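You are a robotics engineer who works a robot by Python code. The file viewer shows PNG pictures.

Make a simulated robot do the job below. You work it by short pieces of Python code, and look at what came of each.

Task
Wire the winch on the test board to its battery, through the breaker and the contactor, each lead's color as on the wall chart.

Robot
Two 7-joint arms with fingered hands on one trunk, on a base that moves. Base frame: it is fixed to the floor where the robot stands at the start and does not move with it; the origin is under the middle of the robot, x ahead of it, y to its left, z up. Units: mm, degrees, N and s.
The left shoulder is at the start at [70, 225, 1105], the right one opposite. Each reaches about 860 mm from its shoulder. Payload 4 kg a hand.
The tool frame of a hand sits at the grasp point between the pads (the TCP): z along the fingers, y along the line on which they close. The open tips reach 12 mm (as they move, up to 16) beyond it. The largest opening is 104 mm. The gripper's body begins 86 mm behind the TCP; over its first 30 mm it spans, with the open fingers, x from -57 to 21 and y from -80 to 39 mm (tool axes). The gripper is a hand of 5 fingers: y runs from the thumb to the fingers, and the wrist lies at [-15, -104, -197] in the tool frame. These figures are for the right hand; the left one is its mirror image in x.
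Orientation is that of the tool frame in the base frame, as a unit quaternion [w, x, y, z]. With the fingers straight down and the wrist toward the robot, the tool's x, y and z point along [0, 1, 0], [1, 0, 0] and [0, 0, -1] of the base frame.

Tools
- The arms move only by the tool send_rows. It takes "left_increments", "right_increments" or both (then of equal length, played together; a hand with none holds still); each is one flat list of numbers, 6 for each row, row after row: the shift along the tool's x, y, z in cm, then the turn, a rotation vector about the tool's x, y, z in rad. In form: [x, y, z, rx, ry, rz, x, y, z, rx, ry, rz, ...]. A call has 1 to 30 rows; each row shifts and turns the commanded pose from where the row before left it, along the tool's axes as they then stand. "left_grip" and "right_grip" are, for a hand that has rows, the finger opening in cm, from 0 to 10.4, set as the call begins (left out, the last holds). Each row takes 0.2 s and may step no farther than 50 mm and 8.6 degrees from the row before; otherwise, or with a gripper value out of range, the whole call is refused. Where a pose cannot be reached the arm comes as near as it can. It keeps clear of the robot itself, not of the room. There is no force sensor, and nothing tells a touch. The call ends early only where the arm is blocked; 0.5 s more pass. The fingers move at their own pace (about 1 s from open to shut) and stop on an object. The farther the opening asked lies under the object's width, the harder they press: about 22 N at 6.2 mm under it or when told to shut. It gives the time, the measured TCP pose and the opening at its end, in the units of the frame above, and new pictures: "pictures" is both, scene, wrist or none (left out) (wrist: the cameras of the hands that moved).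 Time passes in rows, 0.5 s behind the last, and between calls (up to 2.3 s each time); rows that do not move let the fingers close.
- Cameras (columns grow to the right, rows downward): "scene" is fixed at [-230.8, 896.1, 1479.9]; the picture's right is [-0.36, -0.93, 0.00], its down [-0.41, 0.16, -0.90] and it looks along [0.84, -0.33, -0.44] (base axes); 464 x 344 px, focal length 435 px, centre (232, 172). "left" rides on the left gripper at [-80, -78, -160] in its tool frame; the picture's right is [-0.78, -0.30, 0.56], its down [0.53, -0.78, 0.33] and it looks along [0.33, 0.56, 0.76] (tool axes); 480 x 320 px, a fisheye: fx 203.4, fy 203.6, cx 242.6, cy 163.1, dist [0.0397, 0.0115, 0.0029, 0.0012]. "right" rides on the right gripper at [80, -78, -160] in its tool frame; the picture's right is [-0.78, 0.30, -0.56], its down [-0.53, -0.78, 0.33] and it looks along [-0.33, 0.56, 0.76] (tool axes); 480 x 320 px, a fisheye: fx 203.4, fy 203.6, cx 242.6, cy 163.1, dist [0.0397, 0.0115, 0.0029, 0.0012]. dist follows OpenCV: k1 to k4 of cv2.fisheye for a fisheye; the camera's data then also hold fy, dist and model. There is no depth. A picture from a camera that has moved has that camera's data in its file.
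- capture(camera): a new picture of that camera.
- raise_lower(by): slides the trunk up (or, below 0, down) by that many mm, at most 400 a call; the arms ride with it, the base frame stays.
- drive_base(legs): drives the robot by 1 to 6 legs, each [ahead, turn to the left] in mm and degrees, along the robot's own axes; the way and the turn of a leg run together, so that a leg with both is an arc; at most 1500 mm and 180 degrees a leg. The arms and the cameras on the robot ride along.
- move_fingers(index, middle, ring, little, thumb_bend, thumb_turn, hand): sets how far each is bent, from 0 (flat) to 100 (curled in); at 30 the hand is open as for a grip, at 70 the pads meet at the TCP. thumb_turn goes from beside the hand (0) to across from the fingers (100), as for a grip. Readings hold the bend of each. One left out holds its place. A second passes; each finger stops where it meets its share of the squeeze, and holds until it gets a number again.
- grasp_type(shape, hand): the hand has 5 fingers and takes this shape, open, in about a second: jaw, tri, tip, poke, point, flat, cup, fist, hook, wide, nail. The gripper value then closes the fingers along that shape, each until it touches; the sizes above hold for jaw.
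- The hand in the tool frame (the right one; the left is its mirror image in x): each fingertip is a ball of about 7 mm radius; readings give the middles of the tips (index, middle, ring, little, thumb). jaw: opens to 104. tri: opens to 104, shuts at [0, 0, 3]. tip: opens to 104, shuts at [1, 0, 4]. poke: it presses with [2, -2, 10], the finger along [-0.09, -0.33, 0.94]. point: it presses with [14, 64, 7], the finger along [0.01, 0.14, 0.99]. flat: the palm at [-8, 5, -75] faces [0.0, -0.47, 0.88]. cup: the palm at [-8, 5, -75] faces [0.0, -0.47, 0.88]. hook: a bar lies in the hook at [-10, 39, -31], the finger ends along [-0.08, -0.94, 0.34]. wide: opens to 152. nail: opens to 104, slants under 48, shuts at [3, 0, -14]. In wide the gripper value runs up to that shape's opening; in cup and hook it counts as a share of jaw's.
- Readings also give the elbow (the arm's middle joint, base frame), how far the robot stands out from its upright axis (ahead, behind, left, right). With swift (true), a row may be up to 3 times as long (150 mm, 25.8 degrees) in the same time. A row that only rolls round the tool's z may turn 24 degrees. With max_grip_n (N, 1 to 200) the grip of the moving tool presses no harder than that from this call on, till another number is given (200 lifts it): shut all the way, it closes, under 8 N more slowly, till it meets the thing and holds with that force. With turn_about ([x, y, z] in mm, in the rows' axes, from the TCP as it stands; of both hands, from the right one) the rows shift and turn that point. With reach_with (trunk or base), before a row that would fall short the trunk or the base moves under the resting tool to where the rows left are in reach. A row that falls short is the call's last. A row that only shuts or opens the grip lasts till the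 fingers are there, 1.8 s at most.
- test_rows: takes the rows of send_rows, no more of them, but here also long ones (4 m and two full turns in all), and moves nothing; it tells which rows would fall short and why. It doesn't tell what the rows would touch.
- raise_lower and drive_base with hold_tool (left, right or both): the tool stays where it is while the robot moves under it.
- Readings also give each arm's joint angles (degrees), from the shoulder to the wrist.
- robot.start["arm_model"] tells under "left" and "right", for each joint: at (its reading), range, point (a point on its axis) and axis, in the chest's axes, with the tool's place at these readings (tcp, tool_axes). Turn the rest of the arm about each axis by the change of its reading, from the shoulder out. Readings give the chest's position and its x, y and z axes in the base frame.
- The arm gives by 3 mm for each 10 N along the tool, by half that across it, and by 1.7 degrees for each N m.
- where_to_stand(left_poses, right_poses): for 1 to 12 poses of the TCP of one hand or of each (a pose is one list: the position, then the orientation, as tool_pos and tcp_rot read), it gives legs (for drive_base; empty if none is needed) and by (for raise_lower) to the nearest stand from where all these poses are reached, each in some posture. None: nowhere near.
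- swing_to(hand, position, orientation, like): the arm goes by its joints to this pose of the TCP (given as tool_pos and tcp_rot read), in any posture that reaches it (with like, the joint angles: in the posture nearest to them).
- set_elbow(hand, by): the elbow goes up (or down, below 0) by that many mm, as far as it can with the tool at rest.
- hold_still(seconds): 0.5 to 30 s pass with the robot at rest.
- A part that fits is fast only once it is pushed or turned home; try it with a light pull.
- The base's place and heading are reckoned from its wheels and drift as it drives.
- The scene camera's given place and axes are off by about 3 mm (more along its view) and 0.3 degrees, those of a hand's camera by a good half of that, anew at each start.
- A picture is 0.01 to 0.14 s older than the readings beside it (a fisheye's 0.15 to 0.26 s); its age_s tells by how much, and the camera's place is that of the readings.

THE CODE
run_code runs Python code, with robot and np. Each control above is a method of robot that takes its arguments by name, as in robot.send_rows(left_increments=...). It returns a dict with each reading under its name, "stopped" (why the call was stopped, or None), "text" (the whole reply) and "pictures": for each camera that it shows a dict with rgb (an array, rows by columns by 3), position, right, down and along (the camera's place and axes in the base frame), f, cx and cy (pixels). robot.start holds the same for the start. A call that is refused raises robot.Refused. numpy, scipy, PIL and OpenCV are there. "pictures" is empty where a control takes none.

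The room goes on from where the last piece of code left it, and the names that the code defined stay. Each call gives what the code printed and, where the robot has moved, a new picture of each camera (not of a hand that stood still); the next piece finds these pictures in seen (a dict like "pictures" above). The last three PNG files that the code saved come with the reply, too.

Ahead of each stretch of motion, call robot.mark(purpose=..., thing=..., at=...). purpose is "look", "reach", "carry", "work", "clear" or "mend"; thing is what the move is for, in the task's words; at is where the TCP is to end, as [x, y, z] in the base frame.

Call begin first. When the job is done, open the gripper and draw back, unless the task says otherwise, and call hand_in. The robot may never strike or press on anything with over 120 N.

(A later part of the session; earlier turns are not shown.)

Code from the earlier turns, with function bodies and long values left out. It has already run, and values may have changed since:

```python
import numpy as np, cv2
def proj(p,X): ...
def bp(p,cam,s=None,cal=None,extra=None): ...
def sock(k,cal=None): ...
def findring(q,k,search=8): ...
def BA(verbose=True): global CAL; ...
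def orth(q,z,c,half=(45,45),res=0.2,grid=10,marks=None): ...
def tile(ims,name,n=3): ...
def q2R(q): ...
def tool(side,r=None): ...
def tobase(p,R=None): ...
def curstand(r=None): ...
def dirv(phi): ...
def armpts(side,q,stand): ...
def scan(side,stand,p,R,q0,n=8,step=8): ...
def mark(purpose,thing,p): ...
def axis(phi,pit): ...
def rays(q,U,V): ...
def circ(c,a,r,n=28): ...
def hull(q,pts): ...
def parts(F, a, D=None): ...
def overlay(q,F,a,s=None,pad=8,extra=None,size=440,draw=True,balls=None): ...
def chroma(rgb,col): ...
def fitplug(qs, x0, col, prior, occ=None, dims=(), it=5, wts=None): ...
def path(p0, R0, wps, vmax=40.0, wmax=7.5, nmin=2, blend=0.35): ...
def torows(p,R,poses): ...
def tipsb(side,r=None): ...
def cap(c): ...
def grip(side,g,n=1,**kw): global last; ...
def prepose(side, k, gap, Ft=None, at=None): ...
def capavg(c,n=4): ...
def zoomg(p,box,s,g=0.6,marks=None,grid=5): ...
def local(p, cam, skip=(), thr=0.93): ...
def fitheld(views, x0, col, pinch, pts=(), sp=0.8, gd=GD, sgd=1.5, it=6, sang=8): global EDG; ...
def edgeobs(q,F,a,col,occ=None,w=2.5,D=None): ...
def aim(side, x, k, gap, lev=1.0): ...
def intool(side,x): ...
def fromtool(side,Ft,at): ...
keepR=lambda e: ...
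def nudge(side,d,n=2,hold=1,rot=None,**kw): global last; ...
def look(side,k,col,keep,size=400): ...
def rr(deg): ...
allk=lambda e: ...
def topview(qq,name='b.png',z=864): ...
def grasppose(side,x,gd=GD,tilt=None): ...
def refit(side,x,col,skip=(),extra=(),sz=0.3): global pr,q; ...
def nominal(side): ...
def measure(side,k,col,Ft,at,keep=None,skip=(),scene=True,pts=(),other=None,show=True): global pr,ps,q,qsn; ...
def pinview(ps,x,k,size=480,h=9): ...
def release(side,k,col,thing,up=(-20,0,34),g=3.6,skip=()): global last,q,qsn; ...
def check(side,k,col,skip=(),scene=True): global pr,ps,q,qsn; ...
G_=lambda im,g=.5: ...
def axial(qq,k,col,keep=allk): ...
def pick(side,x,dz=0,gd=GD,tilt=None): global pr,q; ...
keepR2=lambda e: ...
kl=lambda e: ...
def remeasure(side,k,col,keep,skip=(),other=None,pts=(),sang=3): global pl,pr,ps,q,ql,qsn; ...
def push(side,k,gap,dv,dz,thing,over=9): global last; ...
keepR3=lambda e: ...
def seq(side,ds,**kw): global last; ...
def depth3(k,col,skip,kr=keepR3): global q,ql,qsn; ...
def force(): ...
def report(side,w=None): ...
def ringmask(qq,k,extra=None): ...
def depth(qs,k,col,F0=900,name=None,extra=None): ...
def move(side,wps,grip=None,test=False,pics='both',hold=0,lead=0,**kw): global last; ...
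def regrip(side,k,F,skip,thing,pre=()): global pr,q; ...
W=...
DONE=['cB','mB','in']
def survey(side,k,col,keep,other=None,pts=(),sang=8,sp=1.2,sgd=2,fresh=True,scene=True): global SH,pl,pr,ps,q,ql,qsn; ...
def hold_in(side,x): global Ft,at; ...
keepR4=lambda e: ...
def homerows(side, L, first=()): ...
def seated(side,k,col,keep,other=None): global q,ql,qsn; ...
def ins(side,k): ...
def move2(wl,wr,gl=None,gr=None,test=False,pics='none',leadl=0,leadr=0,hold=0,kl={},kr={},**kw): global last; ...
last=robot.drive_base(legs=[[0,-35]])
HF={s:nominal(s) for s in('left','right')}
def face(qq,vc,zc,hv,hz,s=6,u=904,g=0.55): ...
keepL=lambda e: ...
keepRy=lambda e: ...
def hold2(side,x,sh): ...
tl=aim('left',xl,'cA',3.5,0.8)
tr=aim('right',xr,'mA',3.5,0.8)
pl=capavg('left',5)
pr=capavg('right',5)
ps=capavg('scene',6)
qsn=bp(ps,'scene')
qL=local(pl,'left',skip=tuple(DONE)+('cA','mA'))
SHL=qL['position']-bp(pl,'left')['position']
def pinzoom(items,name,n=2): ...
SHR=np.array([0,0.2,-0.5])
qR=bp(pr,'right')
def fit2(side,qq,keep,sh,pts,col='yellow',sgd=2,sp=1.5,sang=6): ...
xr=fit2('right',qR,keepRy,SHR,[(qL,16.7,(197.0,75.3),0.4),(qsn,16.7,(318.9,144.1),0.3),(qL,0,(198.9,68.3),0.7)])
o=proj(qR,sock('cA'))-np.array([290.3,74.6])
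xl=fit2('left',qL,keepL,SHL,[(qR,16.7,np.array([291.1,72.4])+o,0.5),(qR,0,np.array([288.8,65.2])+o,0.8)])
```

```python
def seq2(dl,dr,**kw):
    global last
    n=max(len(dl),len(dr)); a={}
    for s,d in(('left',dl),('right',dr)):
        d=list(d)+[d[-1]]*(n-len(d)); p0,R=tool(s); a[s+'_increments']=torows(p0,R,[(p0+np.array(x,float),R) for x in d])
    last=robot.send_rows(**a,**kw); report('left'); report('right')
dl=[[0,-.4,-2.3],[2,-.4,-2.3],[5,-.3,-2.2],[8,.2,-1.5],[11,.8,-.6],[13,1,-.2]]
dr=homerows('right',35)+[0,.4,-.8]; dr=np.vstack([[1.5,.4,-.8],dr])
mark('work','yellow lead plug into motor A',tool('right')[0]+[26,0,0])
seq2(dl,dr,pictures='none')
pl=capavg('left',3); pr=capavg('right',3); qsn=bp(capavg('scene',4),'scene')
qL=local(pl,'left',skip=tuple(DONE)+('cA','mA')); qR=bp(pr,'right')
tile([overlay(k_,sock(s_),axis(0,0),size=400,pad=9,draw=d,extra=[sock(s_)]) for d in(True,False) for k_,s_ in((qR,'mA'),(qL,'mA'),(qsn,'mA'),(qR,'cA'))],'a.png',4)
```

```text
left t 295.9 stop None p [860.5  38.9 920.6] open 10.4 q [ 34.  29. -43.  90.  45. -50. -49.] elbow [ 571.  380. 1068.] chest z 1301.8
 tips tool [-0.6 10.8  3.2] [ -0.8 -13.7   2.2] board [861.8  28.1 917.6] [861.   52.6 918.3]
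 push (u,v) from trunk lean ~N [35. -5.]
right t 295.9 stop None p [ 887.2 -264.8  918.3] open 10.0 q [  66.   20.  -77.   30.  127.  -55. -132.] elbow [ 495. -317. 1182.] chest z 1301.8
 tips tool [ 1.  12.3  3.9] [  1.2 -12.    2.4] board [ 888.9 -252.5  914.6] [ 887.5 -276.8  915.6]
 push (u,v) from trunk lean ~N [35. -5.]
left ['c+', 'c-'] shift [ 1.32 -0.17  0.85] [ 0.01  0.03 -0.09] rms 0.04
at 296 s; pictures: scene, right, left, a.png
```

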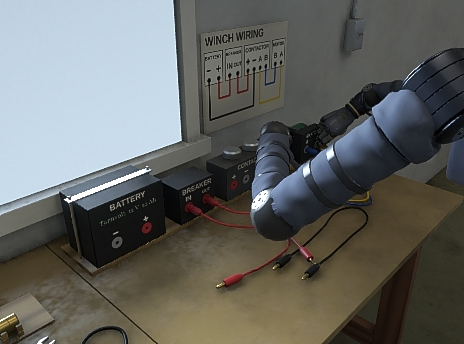

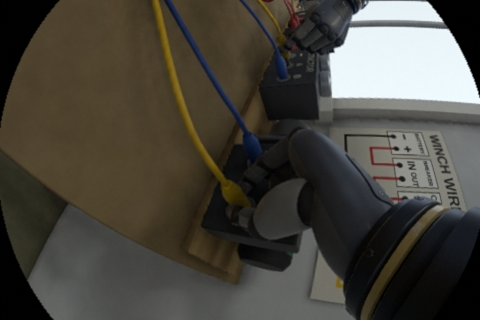

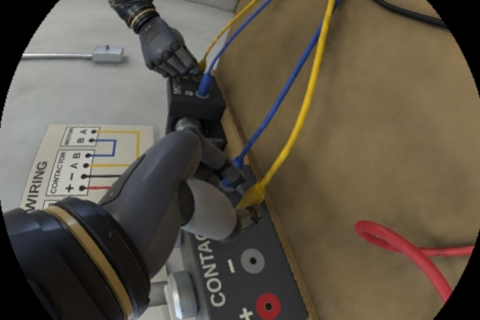

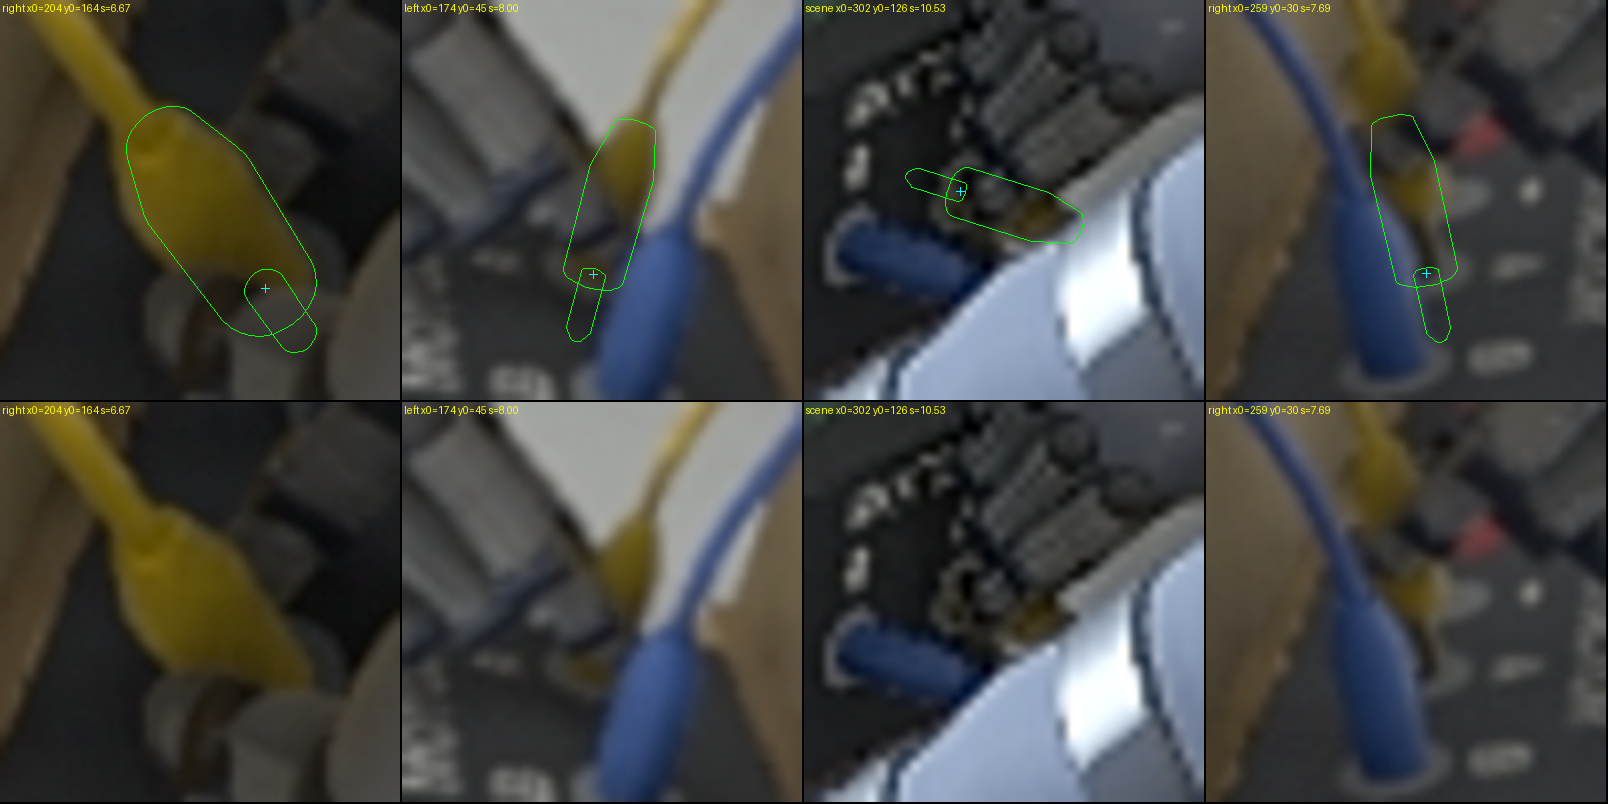

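```python
pl=capavg('left',6); pr=capavg('right',8)
qL=local(pl,'left',skip=tuple(DONE)+('cA','mA')); SHL=qL['position']-bp(pl,'left')['position']; qR=bp(pr,'right')
xp=np.r_[886,38.3,913.5,2,3]
xl=fitheld([(qL,keepL,1)],xp,'yellow',xp[:3]-22*axis(*xp[3:]),sp=2,gd=22,sgd=1.5,sang=8,it=8)
c=proj(qR,sock('cA'))
tile([overlay(qL,xl[:3],axis(*xl[3:]),size=600,pad=10,extra=[sock('cA')],balls=tipsb('left')+SHL),overlay(qL,xl[:3],axis(*xl[3:]),size=600,pad=10,draw=False),zoomg(qR,(c[0]-15,c[1]-20,c[0]+15,c[1]+16),17,g=0.5,grid=2,marks=proj(qR,[sock('cA'),sock('cB'),sock('c-')])),face(qR,30,918,60,40,s=5)],'a.png',2)
```

```text
left ['c+', 'c-'] shift [ 1.31 -0.17  0.85] [ 0.01  0.03 -0.09] rms 0.04
F [885.8  36.5 915. ] yaw,pitch [2.4 0.7] tip [905.8  37.4 915.2] +- [1.4 1.6 1.7] gd 21.8 off [ 0.1 -1.9  2.4] bias [0.1] n [76] res [0.48]
at 296 s; pictures: a.png
```

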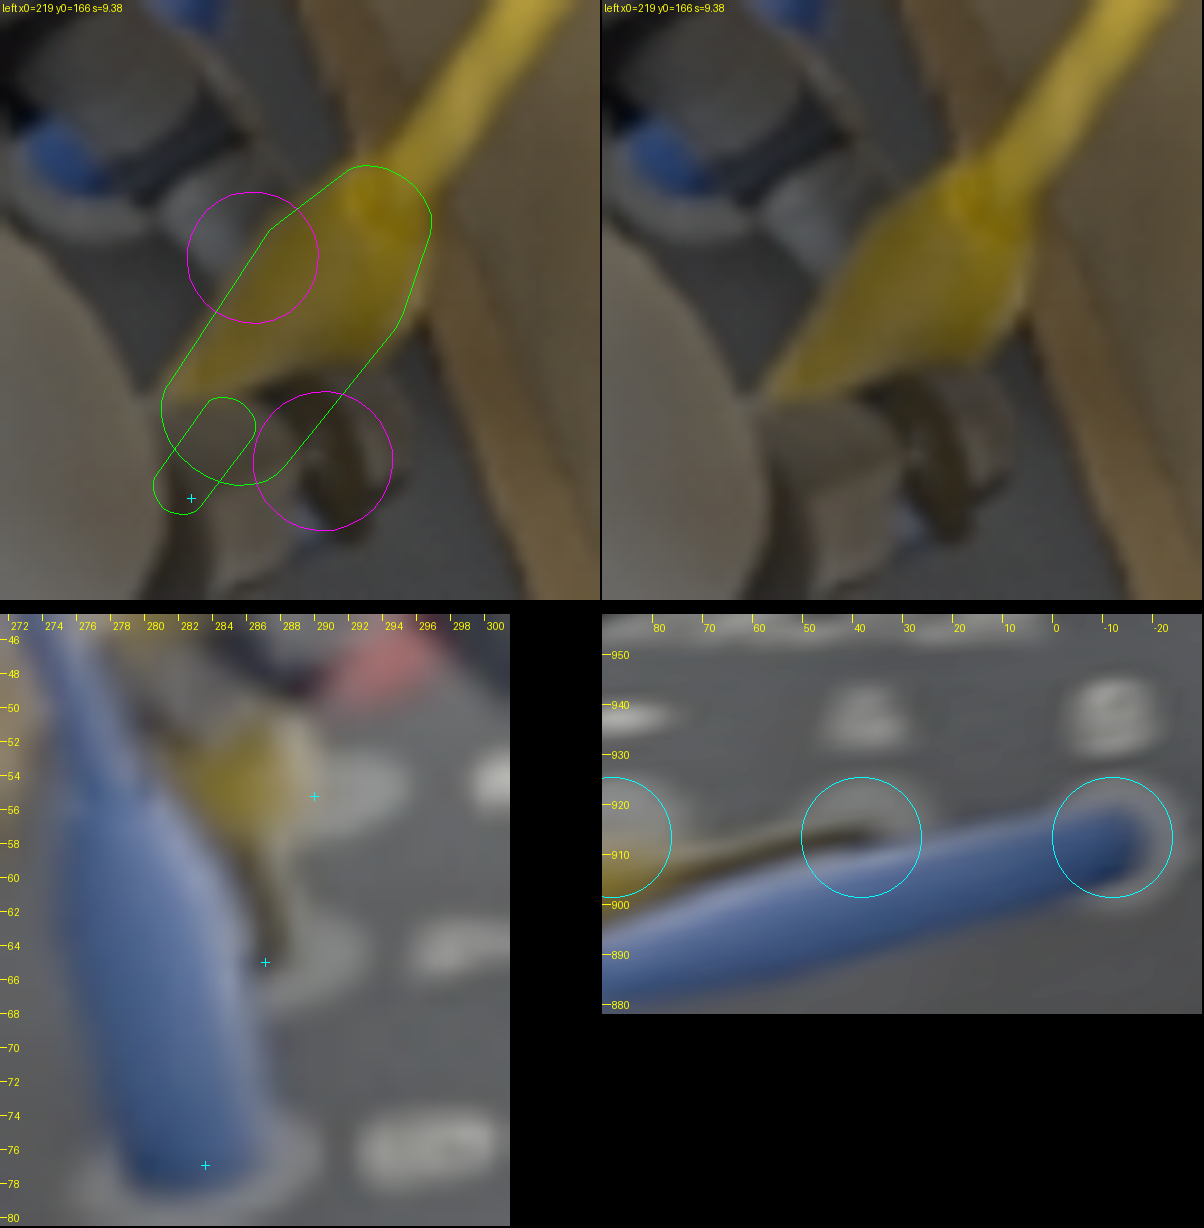

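```python
dr=[[-4,1,1],[-8,2.2,2],[-11,3.1,2.3]]
dl=[[-1.5,0,-.8],[-3,.3,-1.6],[-3,.6,-1.8],[-1,1.2,-1.8],[1,1.8,-1],[3,1.8,-1.5],[4,1.5,-1.2],[4,1.5,-1.2]]
mark('work','yellow lead plug into contactor A',tool('left')[0]+[22,0,-2])
seq2(dl,dr,pictures='none')
def lookL(k,col,keep,F0,gd=22,other=True):
    global qL,qR,SHL,qsn
    pl=capavg('left',3); qL=local(pl,'left',skip=tuple(DONE)+(k,'mA')); SHL=qL['position']-bp(pl,'left')['position']
    qR=bp(capavg('right',4),'right'); qsn=bp(capavg('scene',3),'scene'); s=sock(k); xp=np.r_[F0,s[1],s[2],0,0]
    x=fitheld([(qL,ringmask(qL,k,keep) if col=='red' else keep,1)],xp,col,xp[:3]-gd*axis(0,0),sp=1,gd=gd,sgd=5,sang=4,it=8)
    tile([overlay(kk,x[:3],axis(*x[3:]),size=400,pad=9,draw=d,extra=[s]) for d in(True,False) for kk in(qL,qR,qsn)],'a.png',3); return x
xl=lookL('cA','yellow',keepL,tool('left')[0][0]+25)
```

```text
left t 297.7 stop None p [863.7  36.7 917.2] open 11.3 q [ 34.  29. -43.  89.  45. -50. -49.] elbow [ 571.  380. 1068.] chest z 1302.3
 tips tool [-2.4 12.9  3.8] [ -4.5 -11.8   1.6] board [863.7  23.7 912.7] [860.7  48.4 913.4]
 push (u,v) from trunk lean ~N [12.  6.]
right t 297.7 stop None p [ 883.1 -265.1  917.3] open 9.1 q [  66.   23.  -78.   37.  126.  -51. -129.] elbow [ 482. -333. 1181.] chest z 1302.3
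 tips tool [ 0.1 13.2  4. ] [ -1.1 -12.3   2.4] board [ 885.7 -252.   914. ] [ 885.1 -277.5  916.1]
 push (u,v) from trunk lean ~N [12.  6.]
left ['c-'] shift [ 0.32 -0.26  0.71] [-0.    0.04 -0.02] rms 0.01
F [879.1  37.6 914.6] yaw,pitch [2.3 5.6] tip [899.   38.4 916.6] +- [1.3 0.8 0.9] gd 12.5 off [ 0.  -0.9  0.2] bias [-0.24] n [90] res [0.48]
at 298 s; pictures: scene, left, a.png
```

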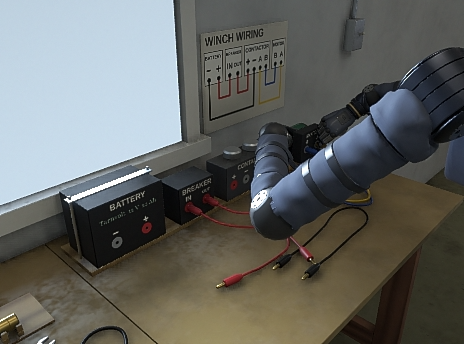

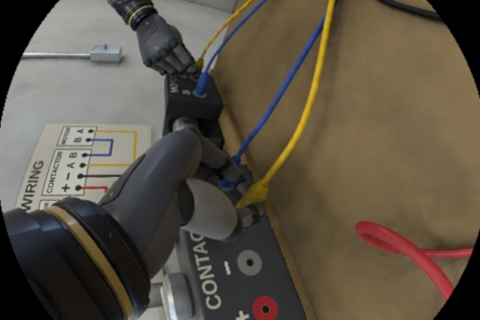

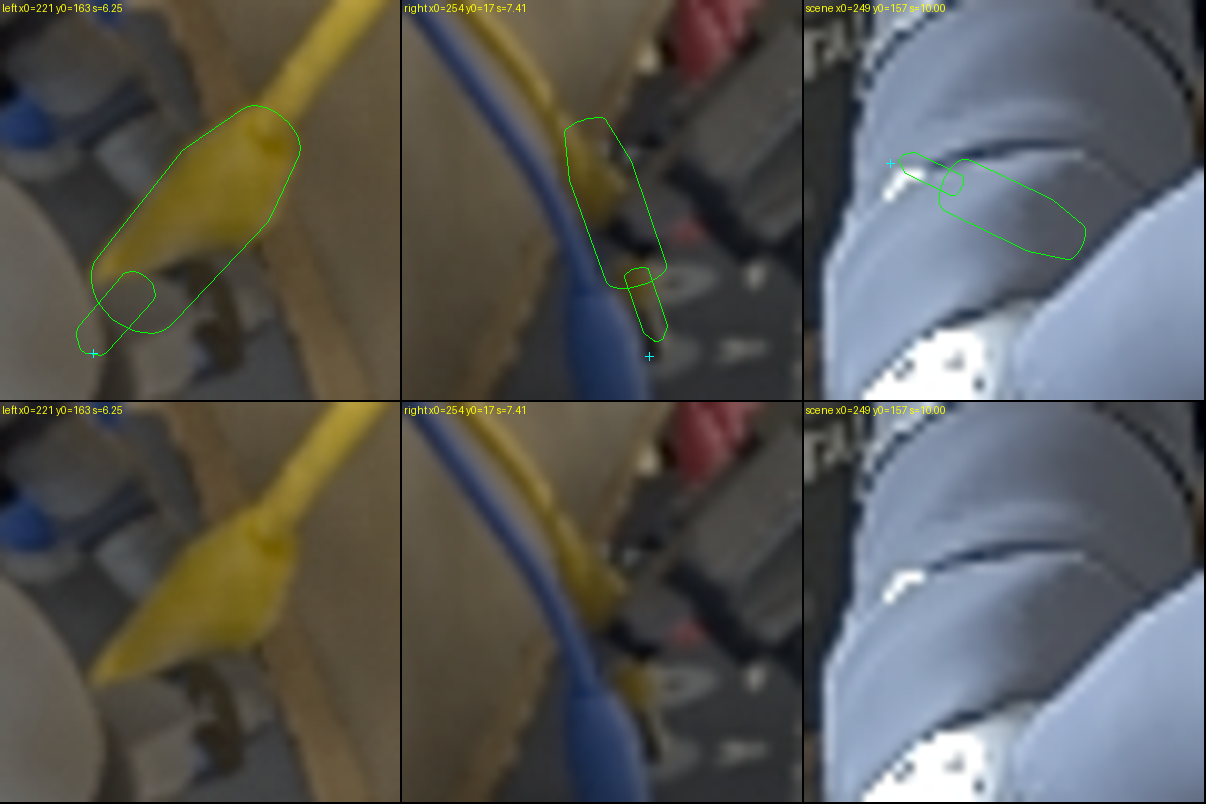

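```python
mark('mend','yellow lead plug into contactor A',tool('left')[0]+[-3,2,1])
seq('left',[[-5,-.8,.5],[-10,-1.5,1],[-12.5,-2,1.2],[-12.5,-2,1.2]],pictures='none')
```

```text
left t 299.1 stop None p [860.9  38.  919. ] open 10.4 q [ 33.  30. -43.  91.  43. -50. -48.] elbow [ 567.  382. 1064.] chest z 1302.2
 tips tool [-0.4 13.1  4.5] [ -1.5 -13.6   2.4] board [863.2  25.  915. ] [860.8  51.6 916.2]
 push (u,v) from trunk lean ~N [1. 1.]
at 299 s; pictures: scene, left
```

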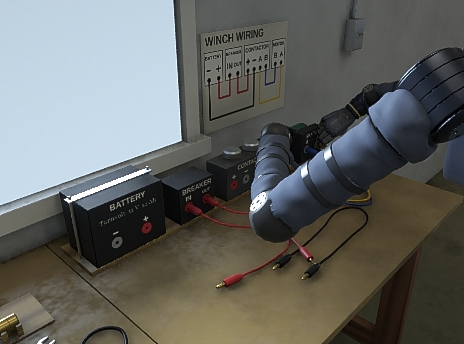

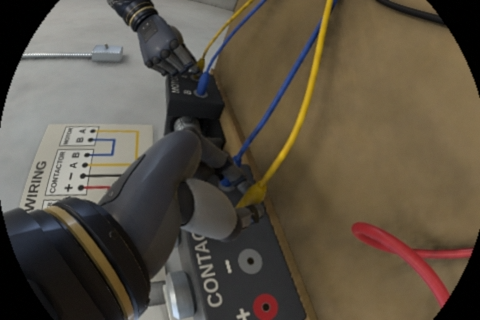

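```python
pl=capavg('left',6); pr=capavg('right',8)
qL=local(pl,'left',skip=tuple(DONE)+('cA','mA'),thr=0.9); SHL=qL['position']-bp(pl,'left')['position']; qR=bp(pr,'right')
xp=np.r_[884,38.3,913.5,2,3]
xl=fitheld([(qL,keepL,1)],xp,'yellow',xp[:3]-22*axis(*xp[3:]),sp=2,gd=22,sgd=3,sang=8,it=8)
c=proj(qR,sock('cA'))
tile([overlay(qL,xl[:3],axis(*xl[3:]),size=600,pad=10,extra=[sock('cA')],balls=tipsb('left')+SHL),overlay(qL,xl[:3],axis(*xl[3:]),size=600,pad=10,draw=False),zoomg(qR,(c[0]-18,c[1]-34,c[0]+14,c[1]+16),12,g=0.5,grid=2,marks=proj(qR,[sock('cA'),sock('cB'),sock('c-')])),face(qR,30,918,60,40,s=5)],'a.png',2)
```

```text
left ['c+', 'c-'] shift [ 0.85 -0.21  0.58] [-0.   -0.01 -0.11] rms 0.06
F [882.7  37.5 914.5] yaw,pitch [4.7 5.8] tip [902.5  39.2 916.5] +- [1.8 2.1 2.4] gd 20.7 off [ 0.1 -1.7  0. ] bias [-0.08] n [85] res [0.63]
at 299 s; pictures: a.png
```

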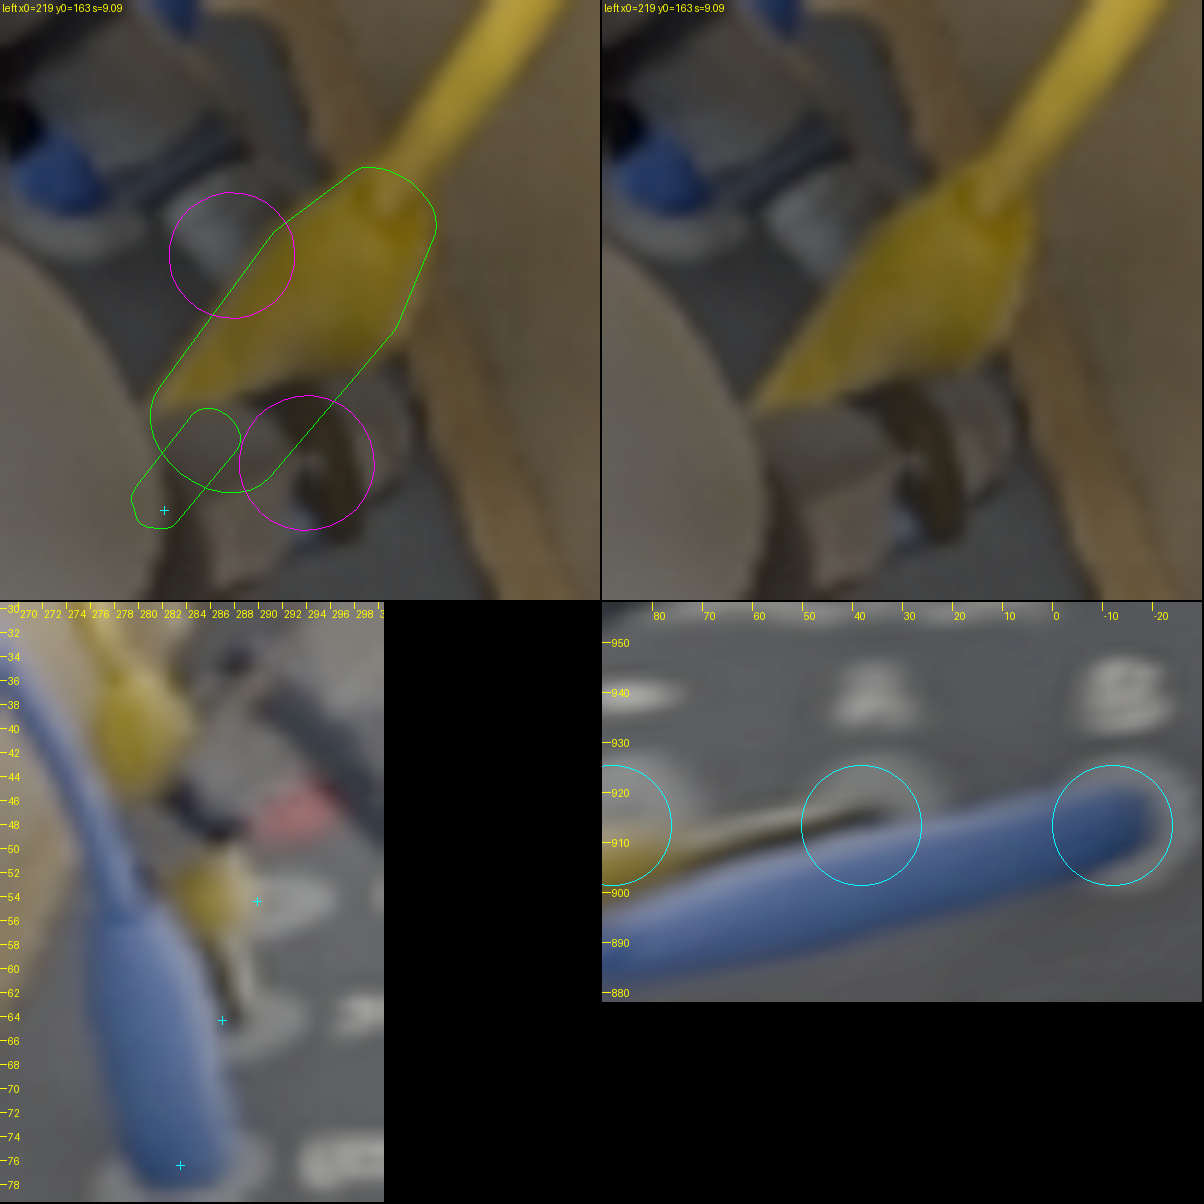

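```python
o=np.array([-.5,-.35])
pts=[(qR,16.7,np.array([288.4,62.8])+o,0.4),(qR,0,np.array([286.3,55.5])+o,0.6),(qR,-42.5,np.array([278.3,35.5])+o,0.7)]
keepL2=lambda e:(e[:,1]<202+np.clip((250-e[:,0])*0.3,0,4))
xl=fitheld([(qL,keepL2,1)],xl,'yellow',xl[:3]-21*axis(*xl[3:]),sp=3,gd=21,sgd=3,sang=8,it=8,pts=pts)
print(xl[:3]+20*axis(*xl[3:])-sock('cA'))
tile([overlay(k_,xl[:3],axis(*xl[3:]),size=550,pad=7,extra=[sock('cA')]) for k_ in(qL,qR)],'a.png',2)
```

```text
F [883.3  37.4 914.1] yaw,pitch [4.9 5.6] tip [903.1  39.1 916.1] +- [0.7 0.7 0.7] gd 21.5 off [ 0.  -0.2 -0.3] bias [-0.] n [78] res [0.44, 0.39, 0.45, 0.9]
[-0.91589727  1.05583316  2.83605904]
at 299 s; pictures: a.png
```

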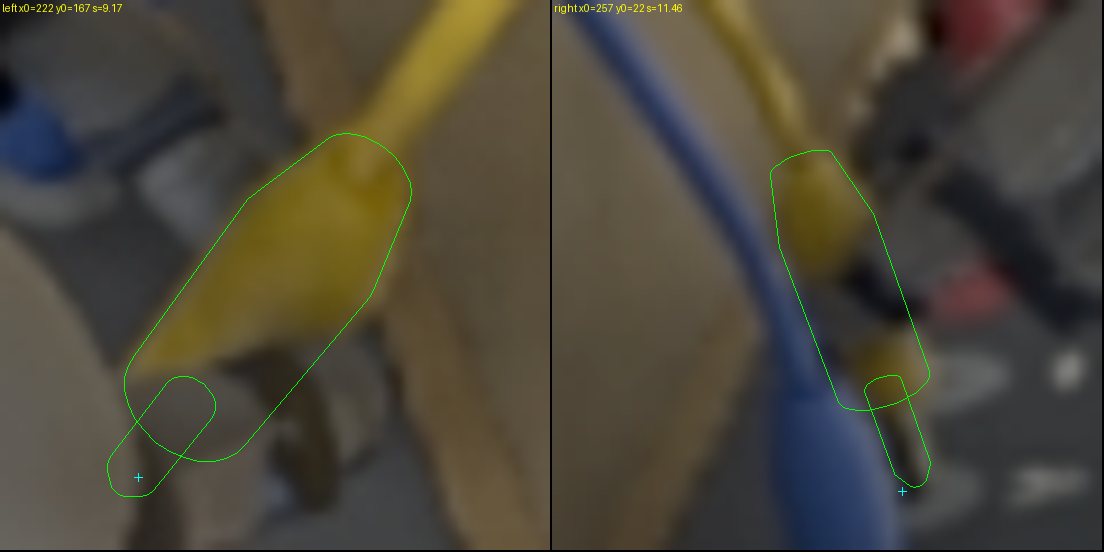

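```python
hold2('left',xl,SHL); tl=aim('left',xl,'cA',2.5,0.8); p,R=tool('left'); print(tl[0]-p)
move('left',[(p+[-2,0,0],R),tl],vmax=3,wmax=3,nmin=3,hold=1,pics='none')
```

```text
[-1.20130992  1.78108239  0.46323905]
left t 300.9 stop None p [859.5  41.9 918.5] open 11.0 q [ 36.  30. -44.  88.  54. -53. -54.] elbow [ 581.  383. 1076.] chest z 1302.2
 err [-0.23  2.06 -0.96] [ 0.2   0.06 -0.12]
 tips tool [-0.4 13.1  4.5] [ -1.5 -13.6   2.4] board [860.5  28.7 914.3] [860.1  55.5 915.7]
 push (u,v) from trunk lean ~N [-1.  0.]
at 301 s; pictures: scene, left
```

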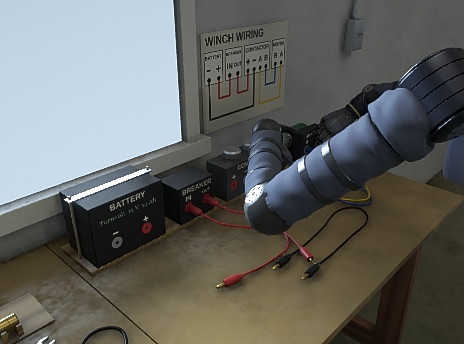

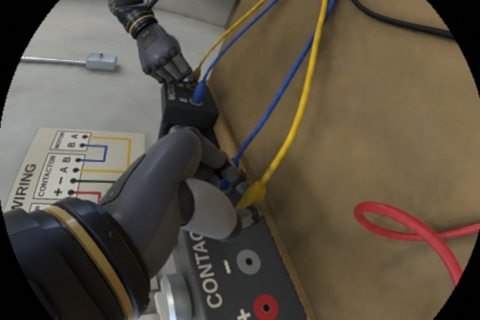

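```python
pl=capavg('left',6); pr=capavg('right',8)
qL=local(pl,'left',skip=tuple(DONE)+('cA','mA'),thr=0.9); SHL=qL['position']-bp(pl,'left')['position']; qR=bp(pr,'right')
xp=fromtool('left',*HF['left']); xp[:3]+=SHL; print(xp)
xl=fitheld([(qL,keepL2,1)],xp,'yellow',xp[:3]-21*axis(*xp[3:]),sp=1,gd=21,sgd=1.5,sang=4,it=8); print(xl[:3]+20*axis(*xl[3:])-sock('cA'))
c=proj(qR,sock('cA'))
tile([overlay(qL,xl[:3],axis(*xl[3:]),size=600,pad=10,extra=[sock('cA')]),overlay(qR,xl[:3],axis(*xl[3:]),size=600,pad=7,extra=[sock('cA')]),zoomg(qR,(c[0]-18,c[1]-34,c[0]+14,c[1]+16),12,g=0.5,grid=2,marks=proj(qR,[sock('cA'),sock('cB'),sock('c-')])),face(qR,30,918,60,40,s=5)],'a.png',2)
```

```text
left ['c+', 'c-'] shift [0.23 0.69 0.98] [ 0.04 -0.03 -0.1 ] rms 0.06
[880.61872443  40.72408799 912.31575714   0.84000904   1.06478914]
F [880.5  38.4 912.1] yaw,pitch [ 0.7 -2.1] tip [900.5  38.7 911.4] +- [1.2 1.9 2. ] gd 20.8 off [ 0.1 -2.2  1. ] bias [0.06] n [76] res [0.31]
[-3.51800253  0.63428774 -1.82249772]
at 301 s; pictures: a.png
```

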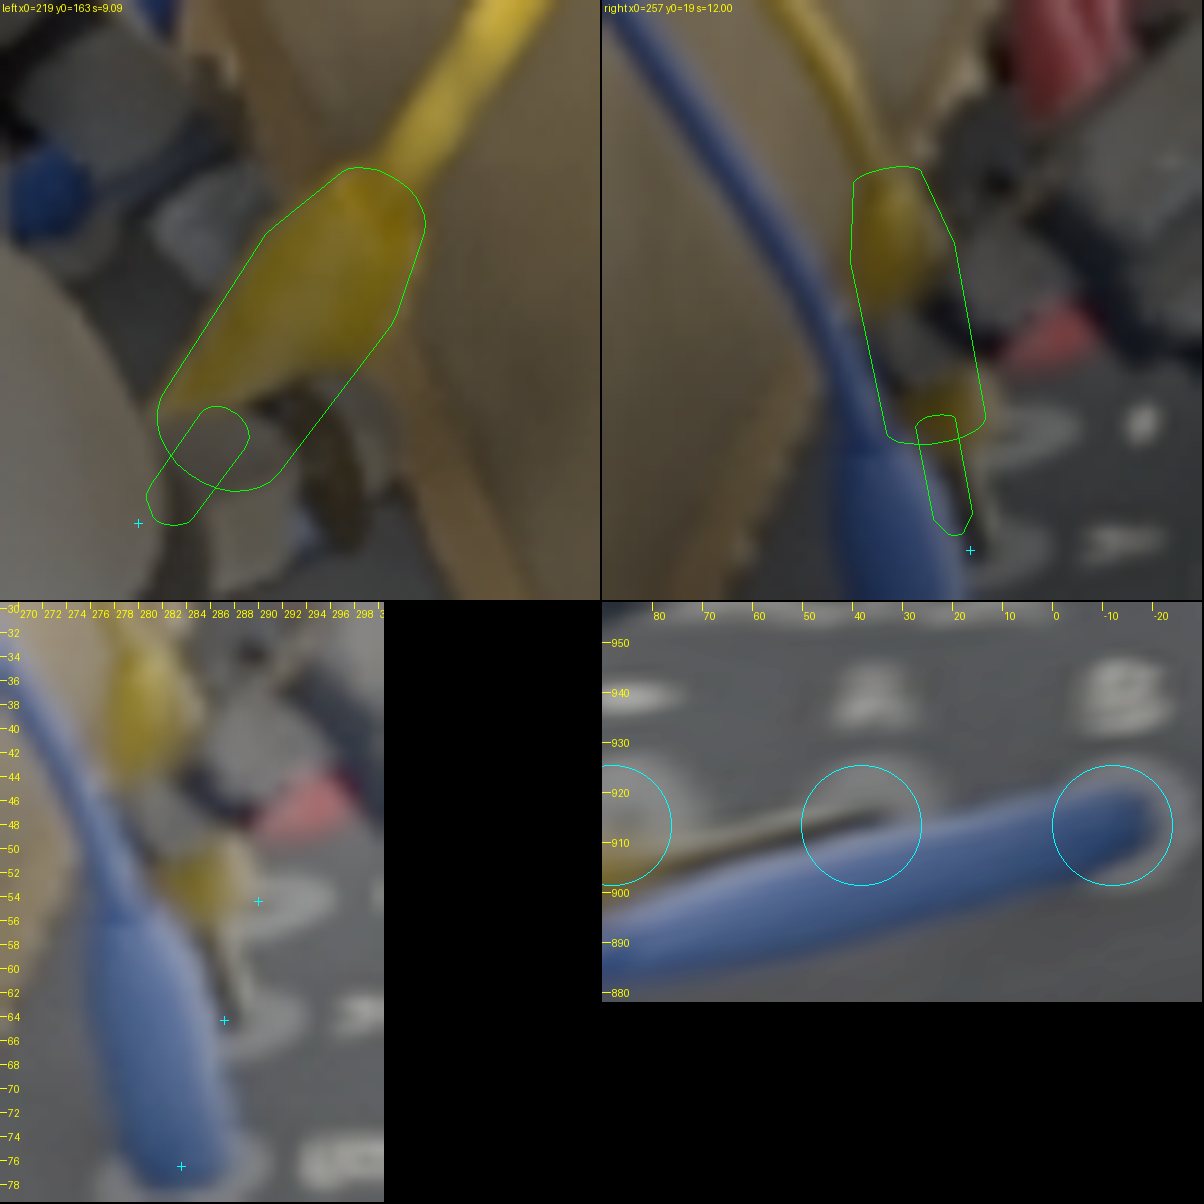

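```python
I=qR['rgb'].astype(float)
np.set_printoptions(linewidth=220)
print('   ',np.arange(282,297))
for y in range(52,70): print(y,I[y,282:297].mean(1).round().astype(int),(I[y,282:293,0]-I[y,282:293,2]).round().astype(int))
pts=[(qR,16.7,np.array([288.1,62.0])+o,0.4),(qR,0,np.array([286.2,54.5])+o,0.6),(qR,-42.5,np.array([279.2,34.2])+o,0.7)]
xl=fitheld([(qL,keepL2,1)],xl,'yellow',xl[:3]-21*axis(*xl[3:]),sp=3,gd=21,sgd=3,sang=8,it=8,pts=pts)
print(xl[:3]+20*axis(*xl[3:])-sock('cA'))
tile([overlay(k_,xl[:3],axis(*xl[3:]),size=550,pad=7,extra=[sock('cA')]) for k_ in(qL,qR)],'a.png',2)
```

```text
[282 283 284 285 286 287 288 289 290 291 292 293 294 295 296]
52 [24 26 26 29 36 47 63 68 55 46 46 47 45 41 38] [18 25 30 36 40 41 34 24 12  3  0]
53 [27 28 27 30 38 47 60 69 67 63 63 63 62 57 47] [19 29 35 40 44 43 36 25 13  4  1]
54 [33 30 30 31 38 46 56 63 62 60 62 67 70 68 57] [ 9 24 34 40 44 42 36 24 12  3  0]
55 [49 38 33 32 37 47 55 55 52 54 63 67 69 64 52] [-9 10 25 34 38 36 29 17  8  2 -1]
56 [63 48 39 33 35 50 62 63 64 65 67 65 58 47 39] [-25  -7  11  23  28  26  19  10   4   0  -1]
57 [70 63 46 29 29 50 67 64 61 59 53 45 39 35 34] [-37 -23  -5   9  17  17  12   6   2  -1  -1]
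58 [68 71 55 30 22 42 59 49 43 41 37 34 33 34 34] [-45 -34 -19  -4   9  11   8   4  -1  -1  -3]
59 [63 73 69 46 23 35 53 41 32 33 34 33 33 33 33] [-48 -43 -29 -12   1   9   8   3  -1  -2  -3]
60 [58 68 73 57 28 27 46 47 33 32 32 32 32 33 32] [-49 -46 -35 -20  -3   6   7   3   0  -2  -3]
61 [53 61 72 64 32 21 41 56 39 33 33 32 31 31 31] [-50 -48 -40 -25  -8   3   6   3   1  -1  -2]
62 [50 56 67 65 37 18 35 61 50 45 41 37 32 30 31] [-50 -48 -42 -29 -13   0   4   4   1  -1  -2]
63 [47 52 63 68 51 24 27 53 55 55 54 50 38 30 34] [-50 -48 -44 -34 -19  -4   2   2   0   0  -2]
64 [46 50 59 69 63 30 22 42 52 57 59 55 42 31 34] [-49 -49 -45 -37 -23 -10  -2   1   0  -1  -1]
65 [44 48 55 66 64 36 30 43 54 57 57 51 39 31 37] [-49 -49 -47 -39 -28 -14  -4   0  -1  -1  -1]
66 [42 47 52 63 67 53 49 53 55 53 48 40 32 30 33] [-47 -48 -47 -41 -30 -16  -5  -1  -1  -2  -2]
67 [41 45 49 59 67 58 52 49 46 40 35 30 29 29 30] [-46 -47 -46 -42 -31 -17  -7  -3  -2  -1  -3]
68 [39 43 46 56 65 51 39 36 33 31 29 29 30 30 29] [-45 -46 -45 -42 -33 -20  -9  -4  -3  -2  -3]
69 [38 41 44 52 60 46 32 28 28 29 29 29 30 29 30] [-43 -45 -45 -42 -35 -23 -11  -5  -3  -3  -3]
F [881.9  39.9 913.6] yaw,pitch [4.7 2.2] tip [901.9  41.5 914.3] +- [0.7 0.9 0.8] gd 22.5 off [ 0.  -0.1 -0.2] bias [0.11] n [75] res [0.35, 0.85, 0.49, 1.04]
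[-2.13270184  3.47357768  1.10983244]
at 301 s; pictures: a.png
```

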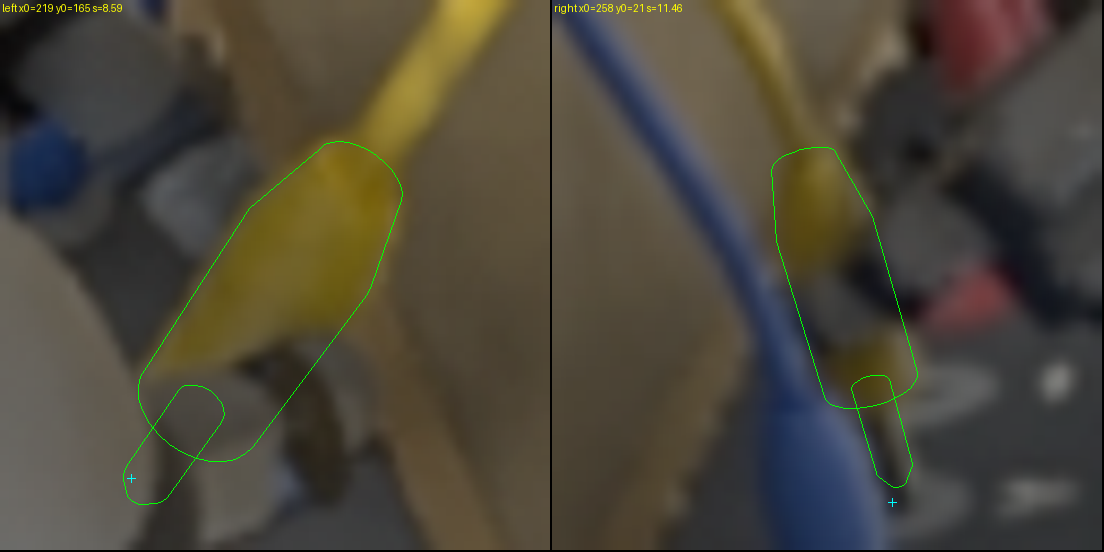

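```python
mark('work','yellow lead plug into contactor A',tool('left')[0]+[22,-3,-1])
seq('left',[[0,-2,-1],[0,-2.9,-1.5],[1.5,-2.9,-1.5],[4,-2.9,-1.5],[7,-2.4,-1.3],[9,-1.8,-1.1],[9,-1.8,-1.1]],pictures='none')
xl=lookL('cA','yellow',keepL2,tool('left')[0][0]+22)
```

```text
left t 302.7 stop None p [868.5  38.5 918.7] open 11.5 q [ 37.  30. -44.  86.  55. -52. -56.] elbow [ 585.  377. 1079.] chest z 1302.2
 tips tool [-0.5 13.1  3.5] [ -2.8 -10.9   3.5] board [868.9  25.4 915.4] [868.4  49.4 914.3]
 push (u,v) from trunk lean ~N [1. 2.]
left ['c-'] shift [ 0.23 -0.51  0.54] [-0.02  0.03 -0.02] rms 0.01
F [887.4  36.2 913.6] yaw,pitch [ 0.6 -0.4] tip [907.4  36.4 913.5] +- [1.4 1.3 1.4] gd 18.8 off [ 0.  -2.1  0.5] bias [-0.08] n [79] res [0.26]
at 303 s; pictures: scene, left, a.png
```

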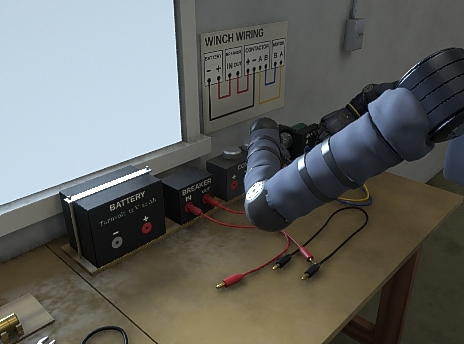

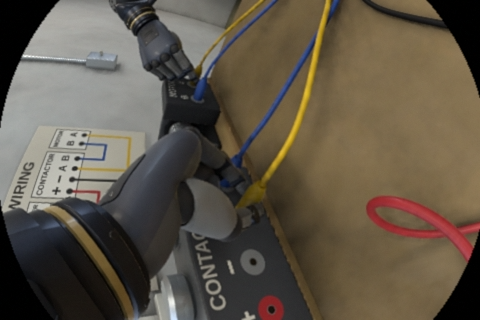

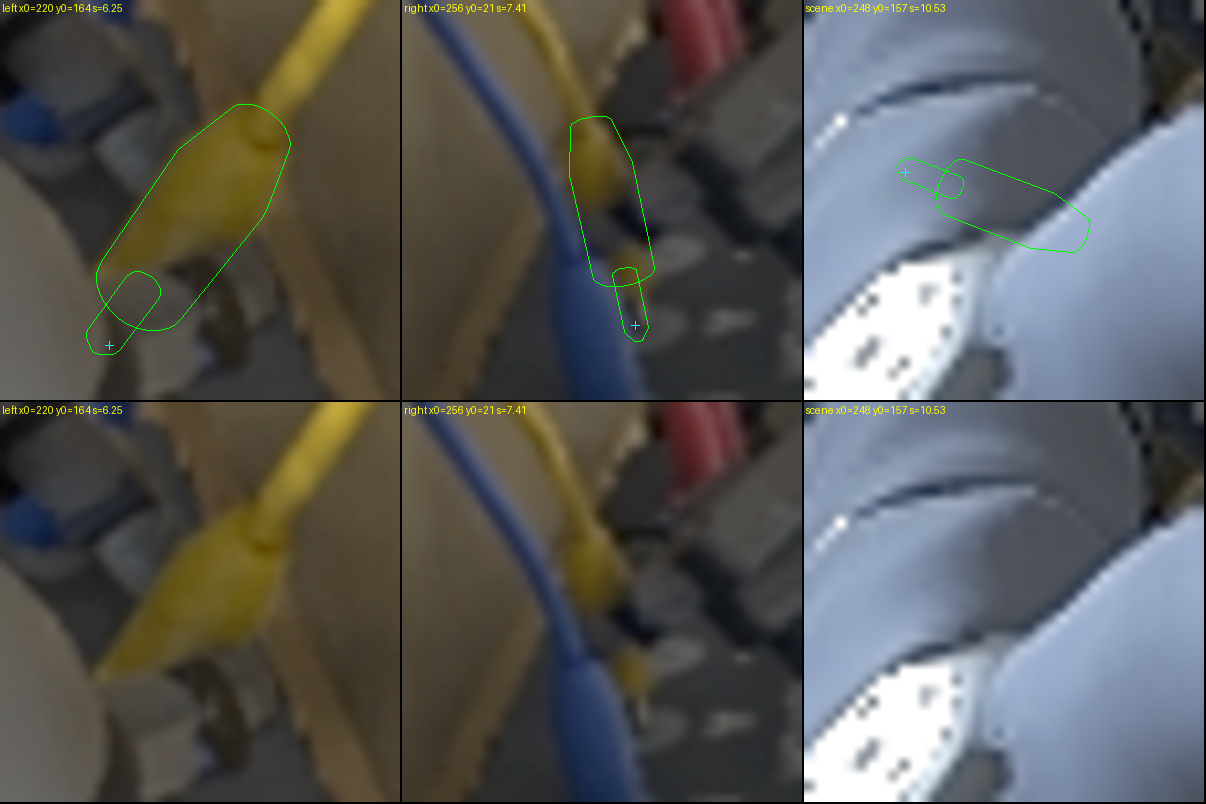

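```python
seq('left',[[0,1.5,0],[2,2.5,0],[5,3,-.5],[8,3.5,.3],[11,4,-.5],[11,4,-.5]],pictures='none')
xl=lookL('cA','yellow',keepL2,tool('left')[0][0]+20)
```

```text
left t 304.0 stop None p [875.6  40.6 917.9] open 10.5 q [ 38.  29. -44.  84.  57. -52. -58.] elbow [ 586.  374. 1080.] chest z 1301.8
 tips tool [-0.9 13.7  4.4] [ -2.2 -11.1   1.6] board [876.   26.9 913.6] [875.2  51.8 915.4]
 push (u,v) from trunk lean ~N [7. 4.]
left ['c-'] shift [ 0.27 -1.16  0.84] [-0.04  0.06 -0.03] rms 0.01
F [895.   37.7 914.3] yaw,pitch [0.3 2.2] tip [915.   37.8 915.1] +- [1.1 1.6 1.8] gd 21.4 off [-0.  -0.4  0.3] bias [-0.02] n [80] res [0.36]
at 304 s; pictures: scene, left, a.png
```

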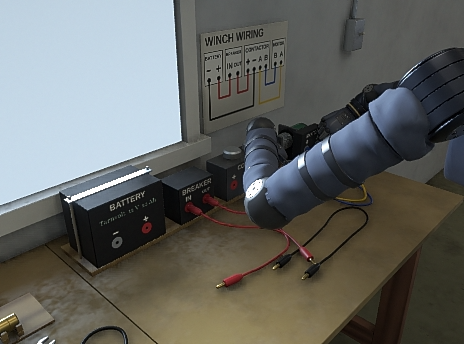

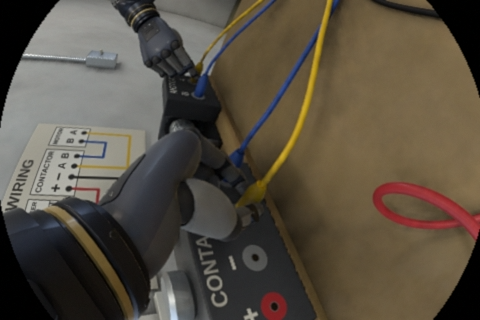

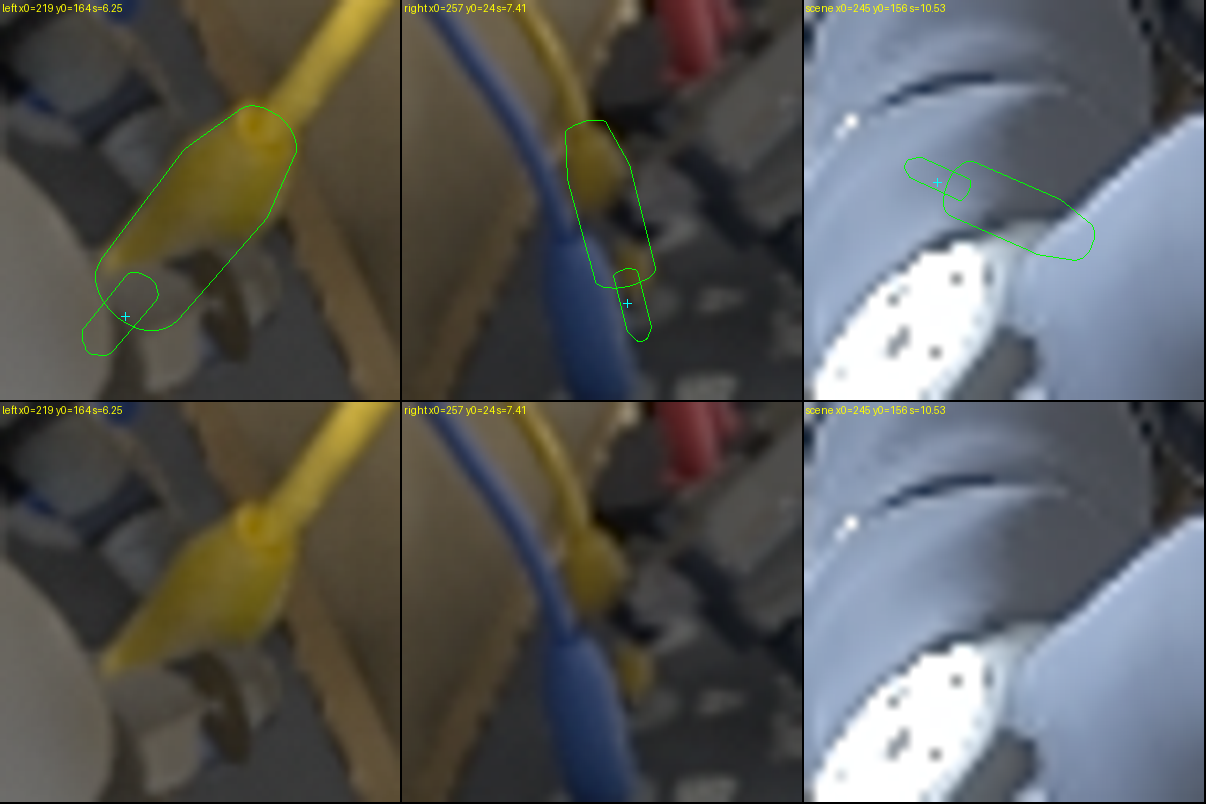

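```python
d=(W*[1,-1,1]-[1.5,2,-1])[1:]; d[:,0]=[2.5,5.5,8,10.5,12,13.5,14.5,14.5,14.5,14.5]
seq('left',d,pictures='none')
xl=lookL('cA','yellow',keepL2,tool('left')[0][0]+19.5)
```

```text
left t 306.2 stop None p [883.7  41.2 920.2] open 10.9 q [ 40.  29. -43.  81.  59. -52. -60.] elbow [ 594.  371. 1083.] chest z 1302.8
 tips tool [-2.7 13.6  3.9] [ -3.5 -11.3   1.9] board [882.3  27.7 915.6] [882.3  52.6 916.8]
 push (u,v) from trunk lean ~N [17.  3.]
left ['c+', 'c-'] shift [ 0.75 -1.01  0.51] [-0.04  0.03 -0.06] rms 0.02
F [902.4  37.2 913.2] yaw,pitch [-1.4 -0.7] tip [922.4  36.7 912.9] +- [1.1 1.2 1.3] gd 21.2 off [-0.  -0.4  0.2] bias [-0.07] n [85] res [0.57]
at 306 s; pictures: scene, left, a.png
```

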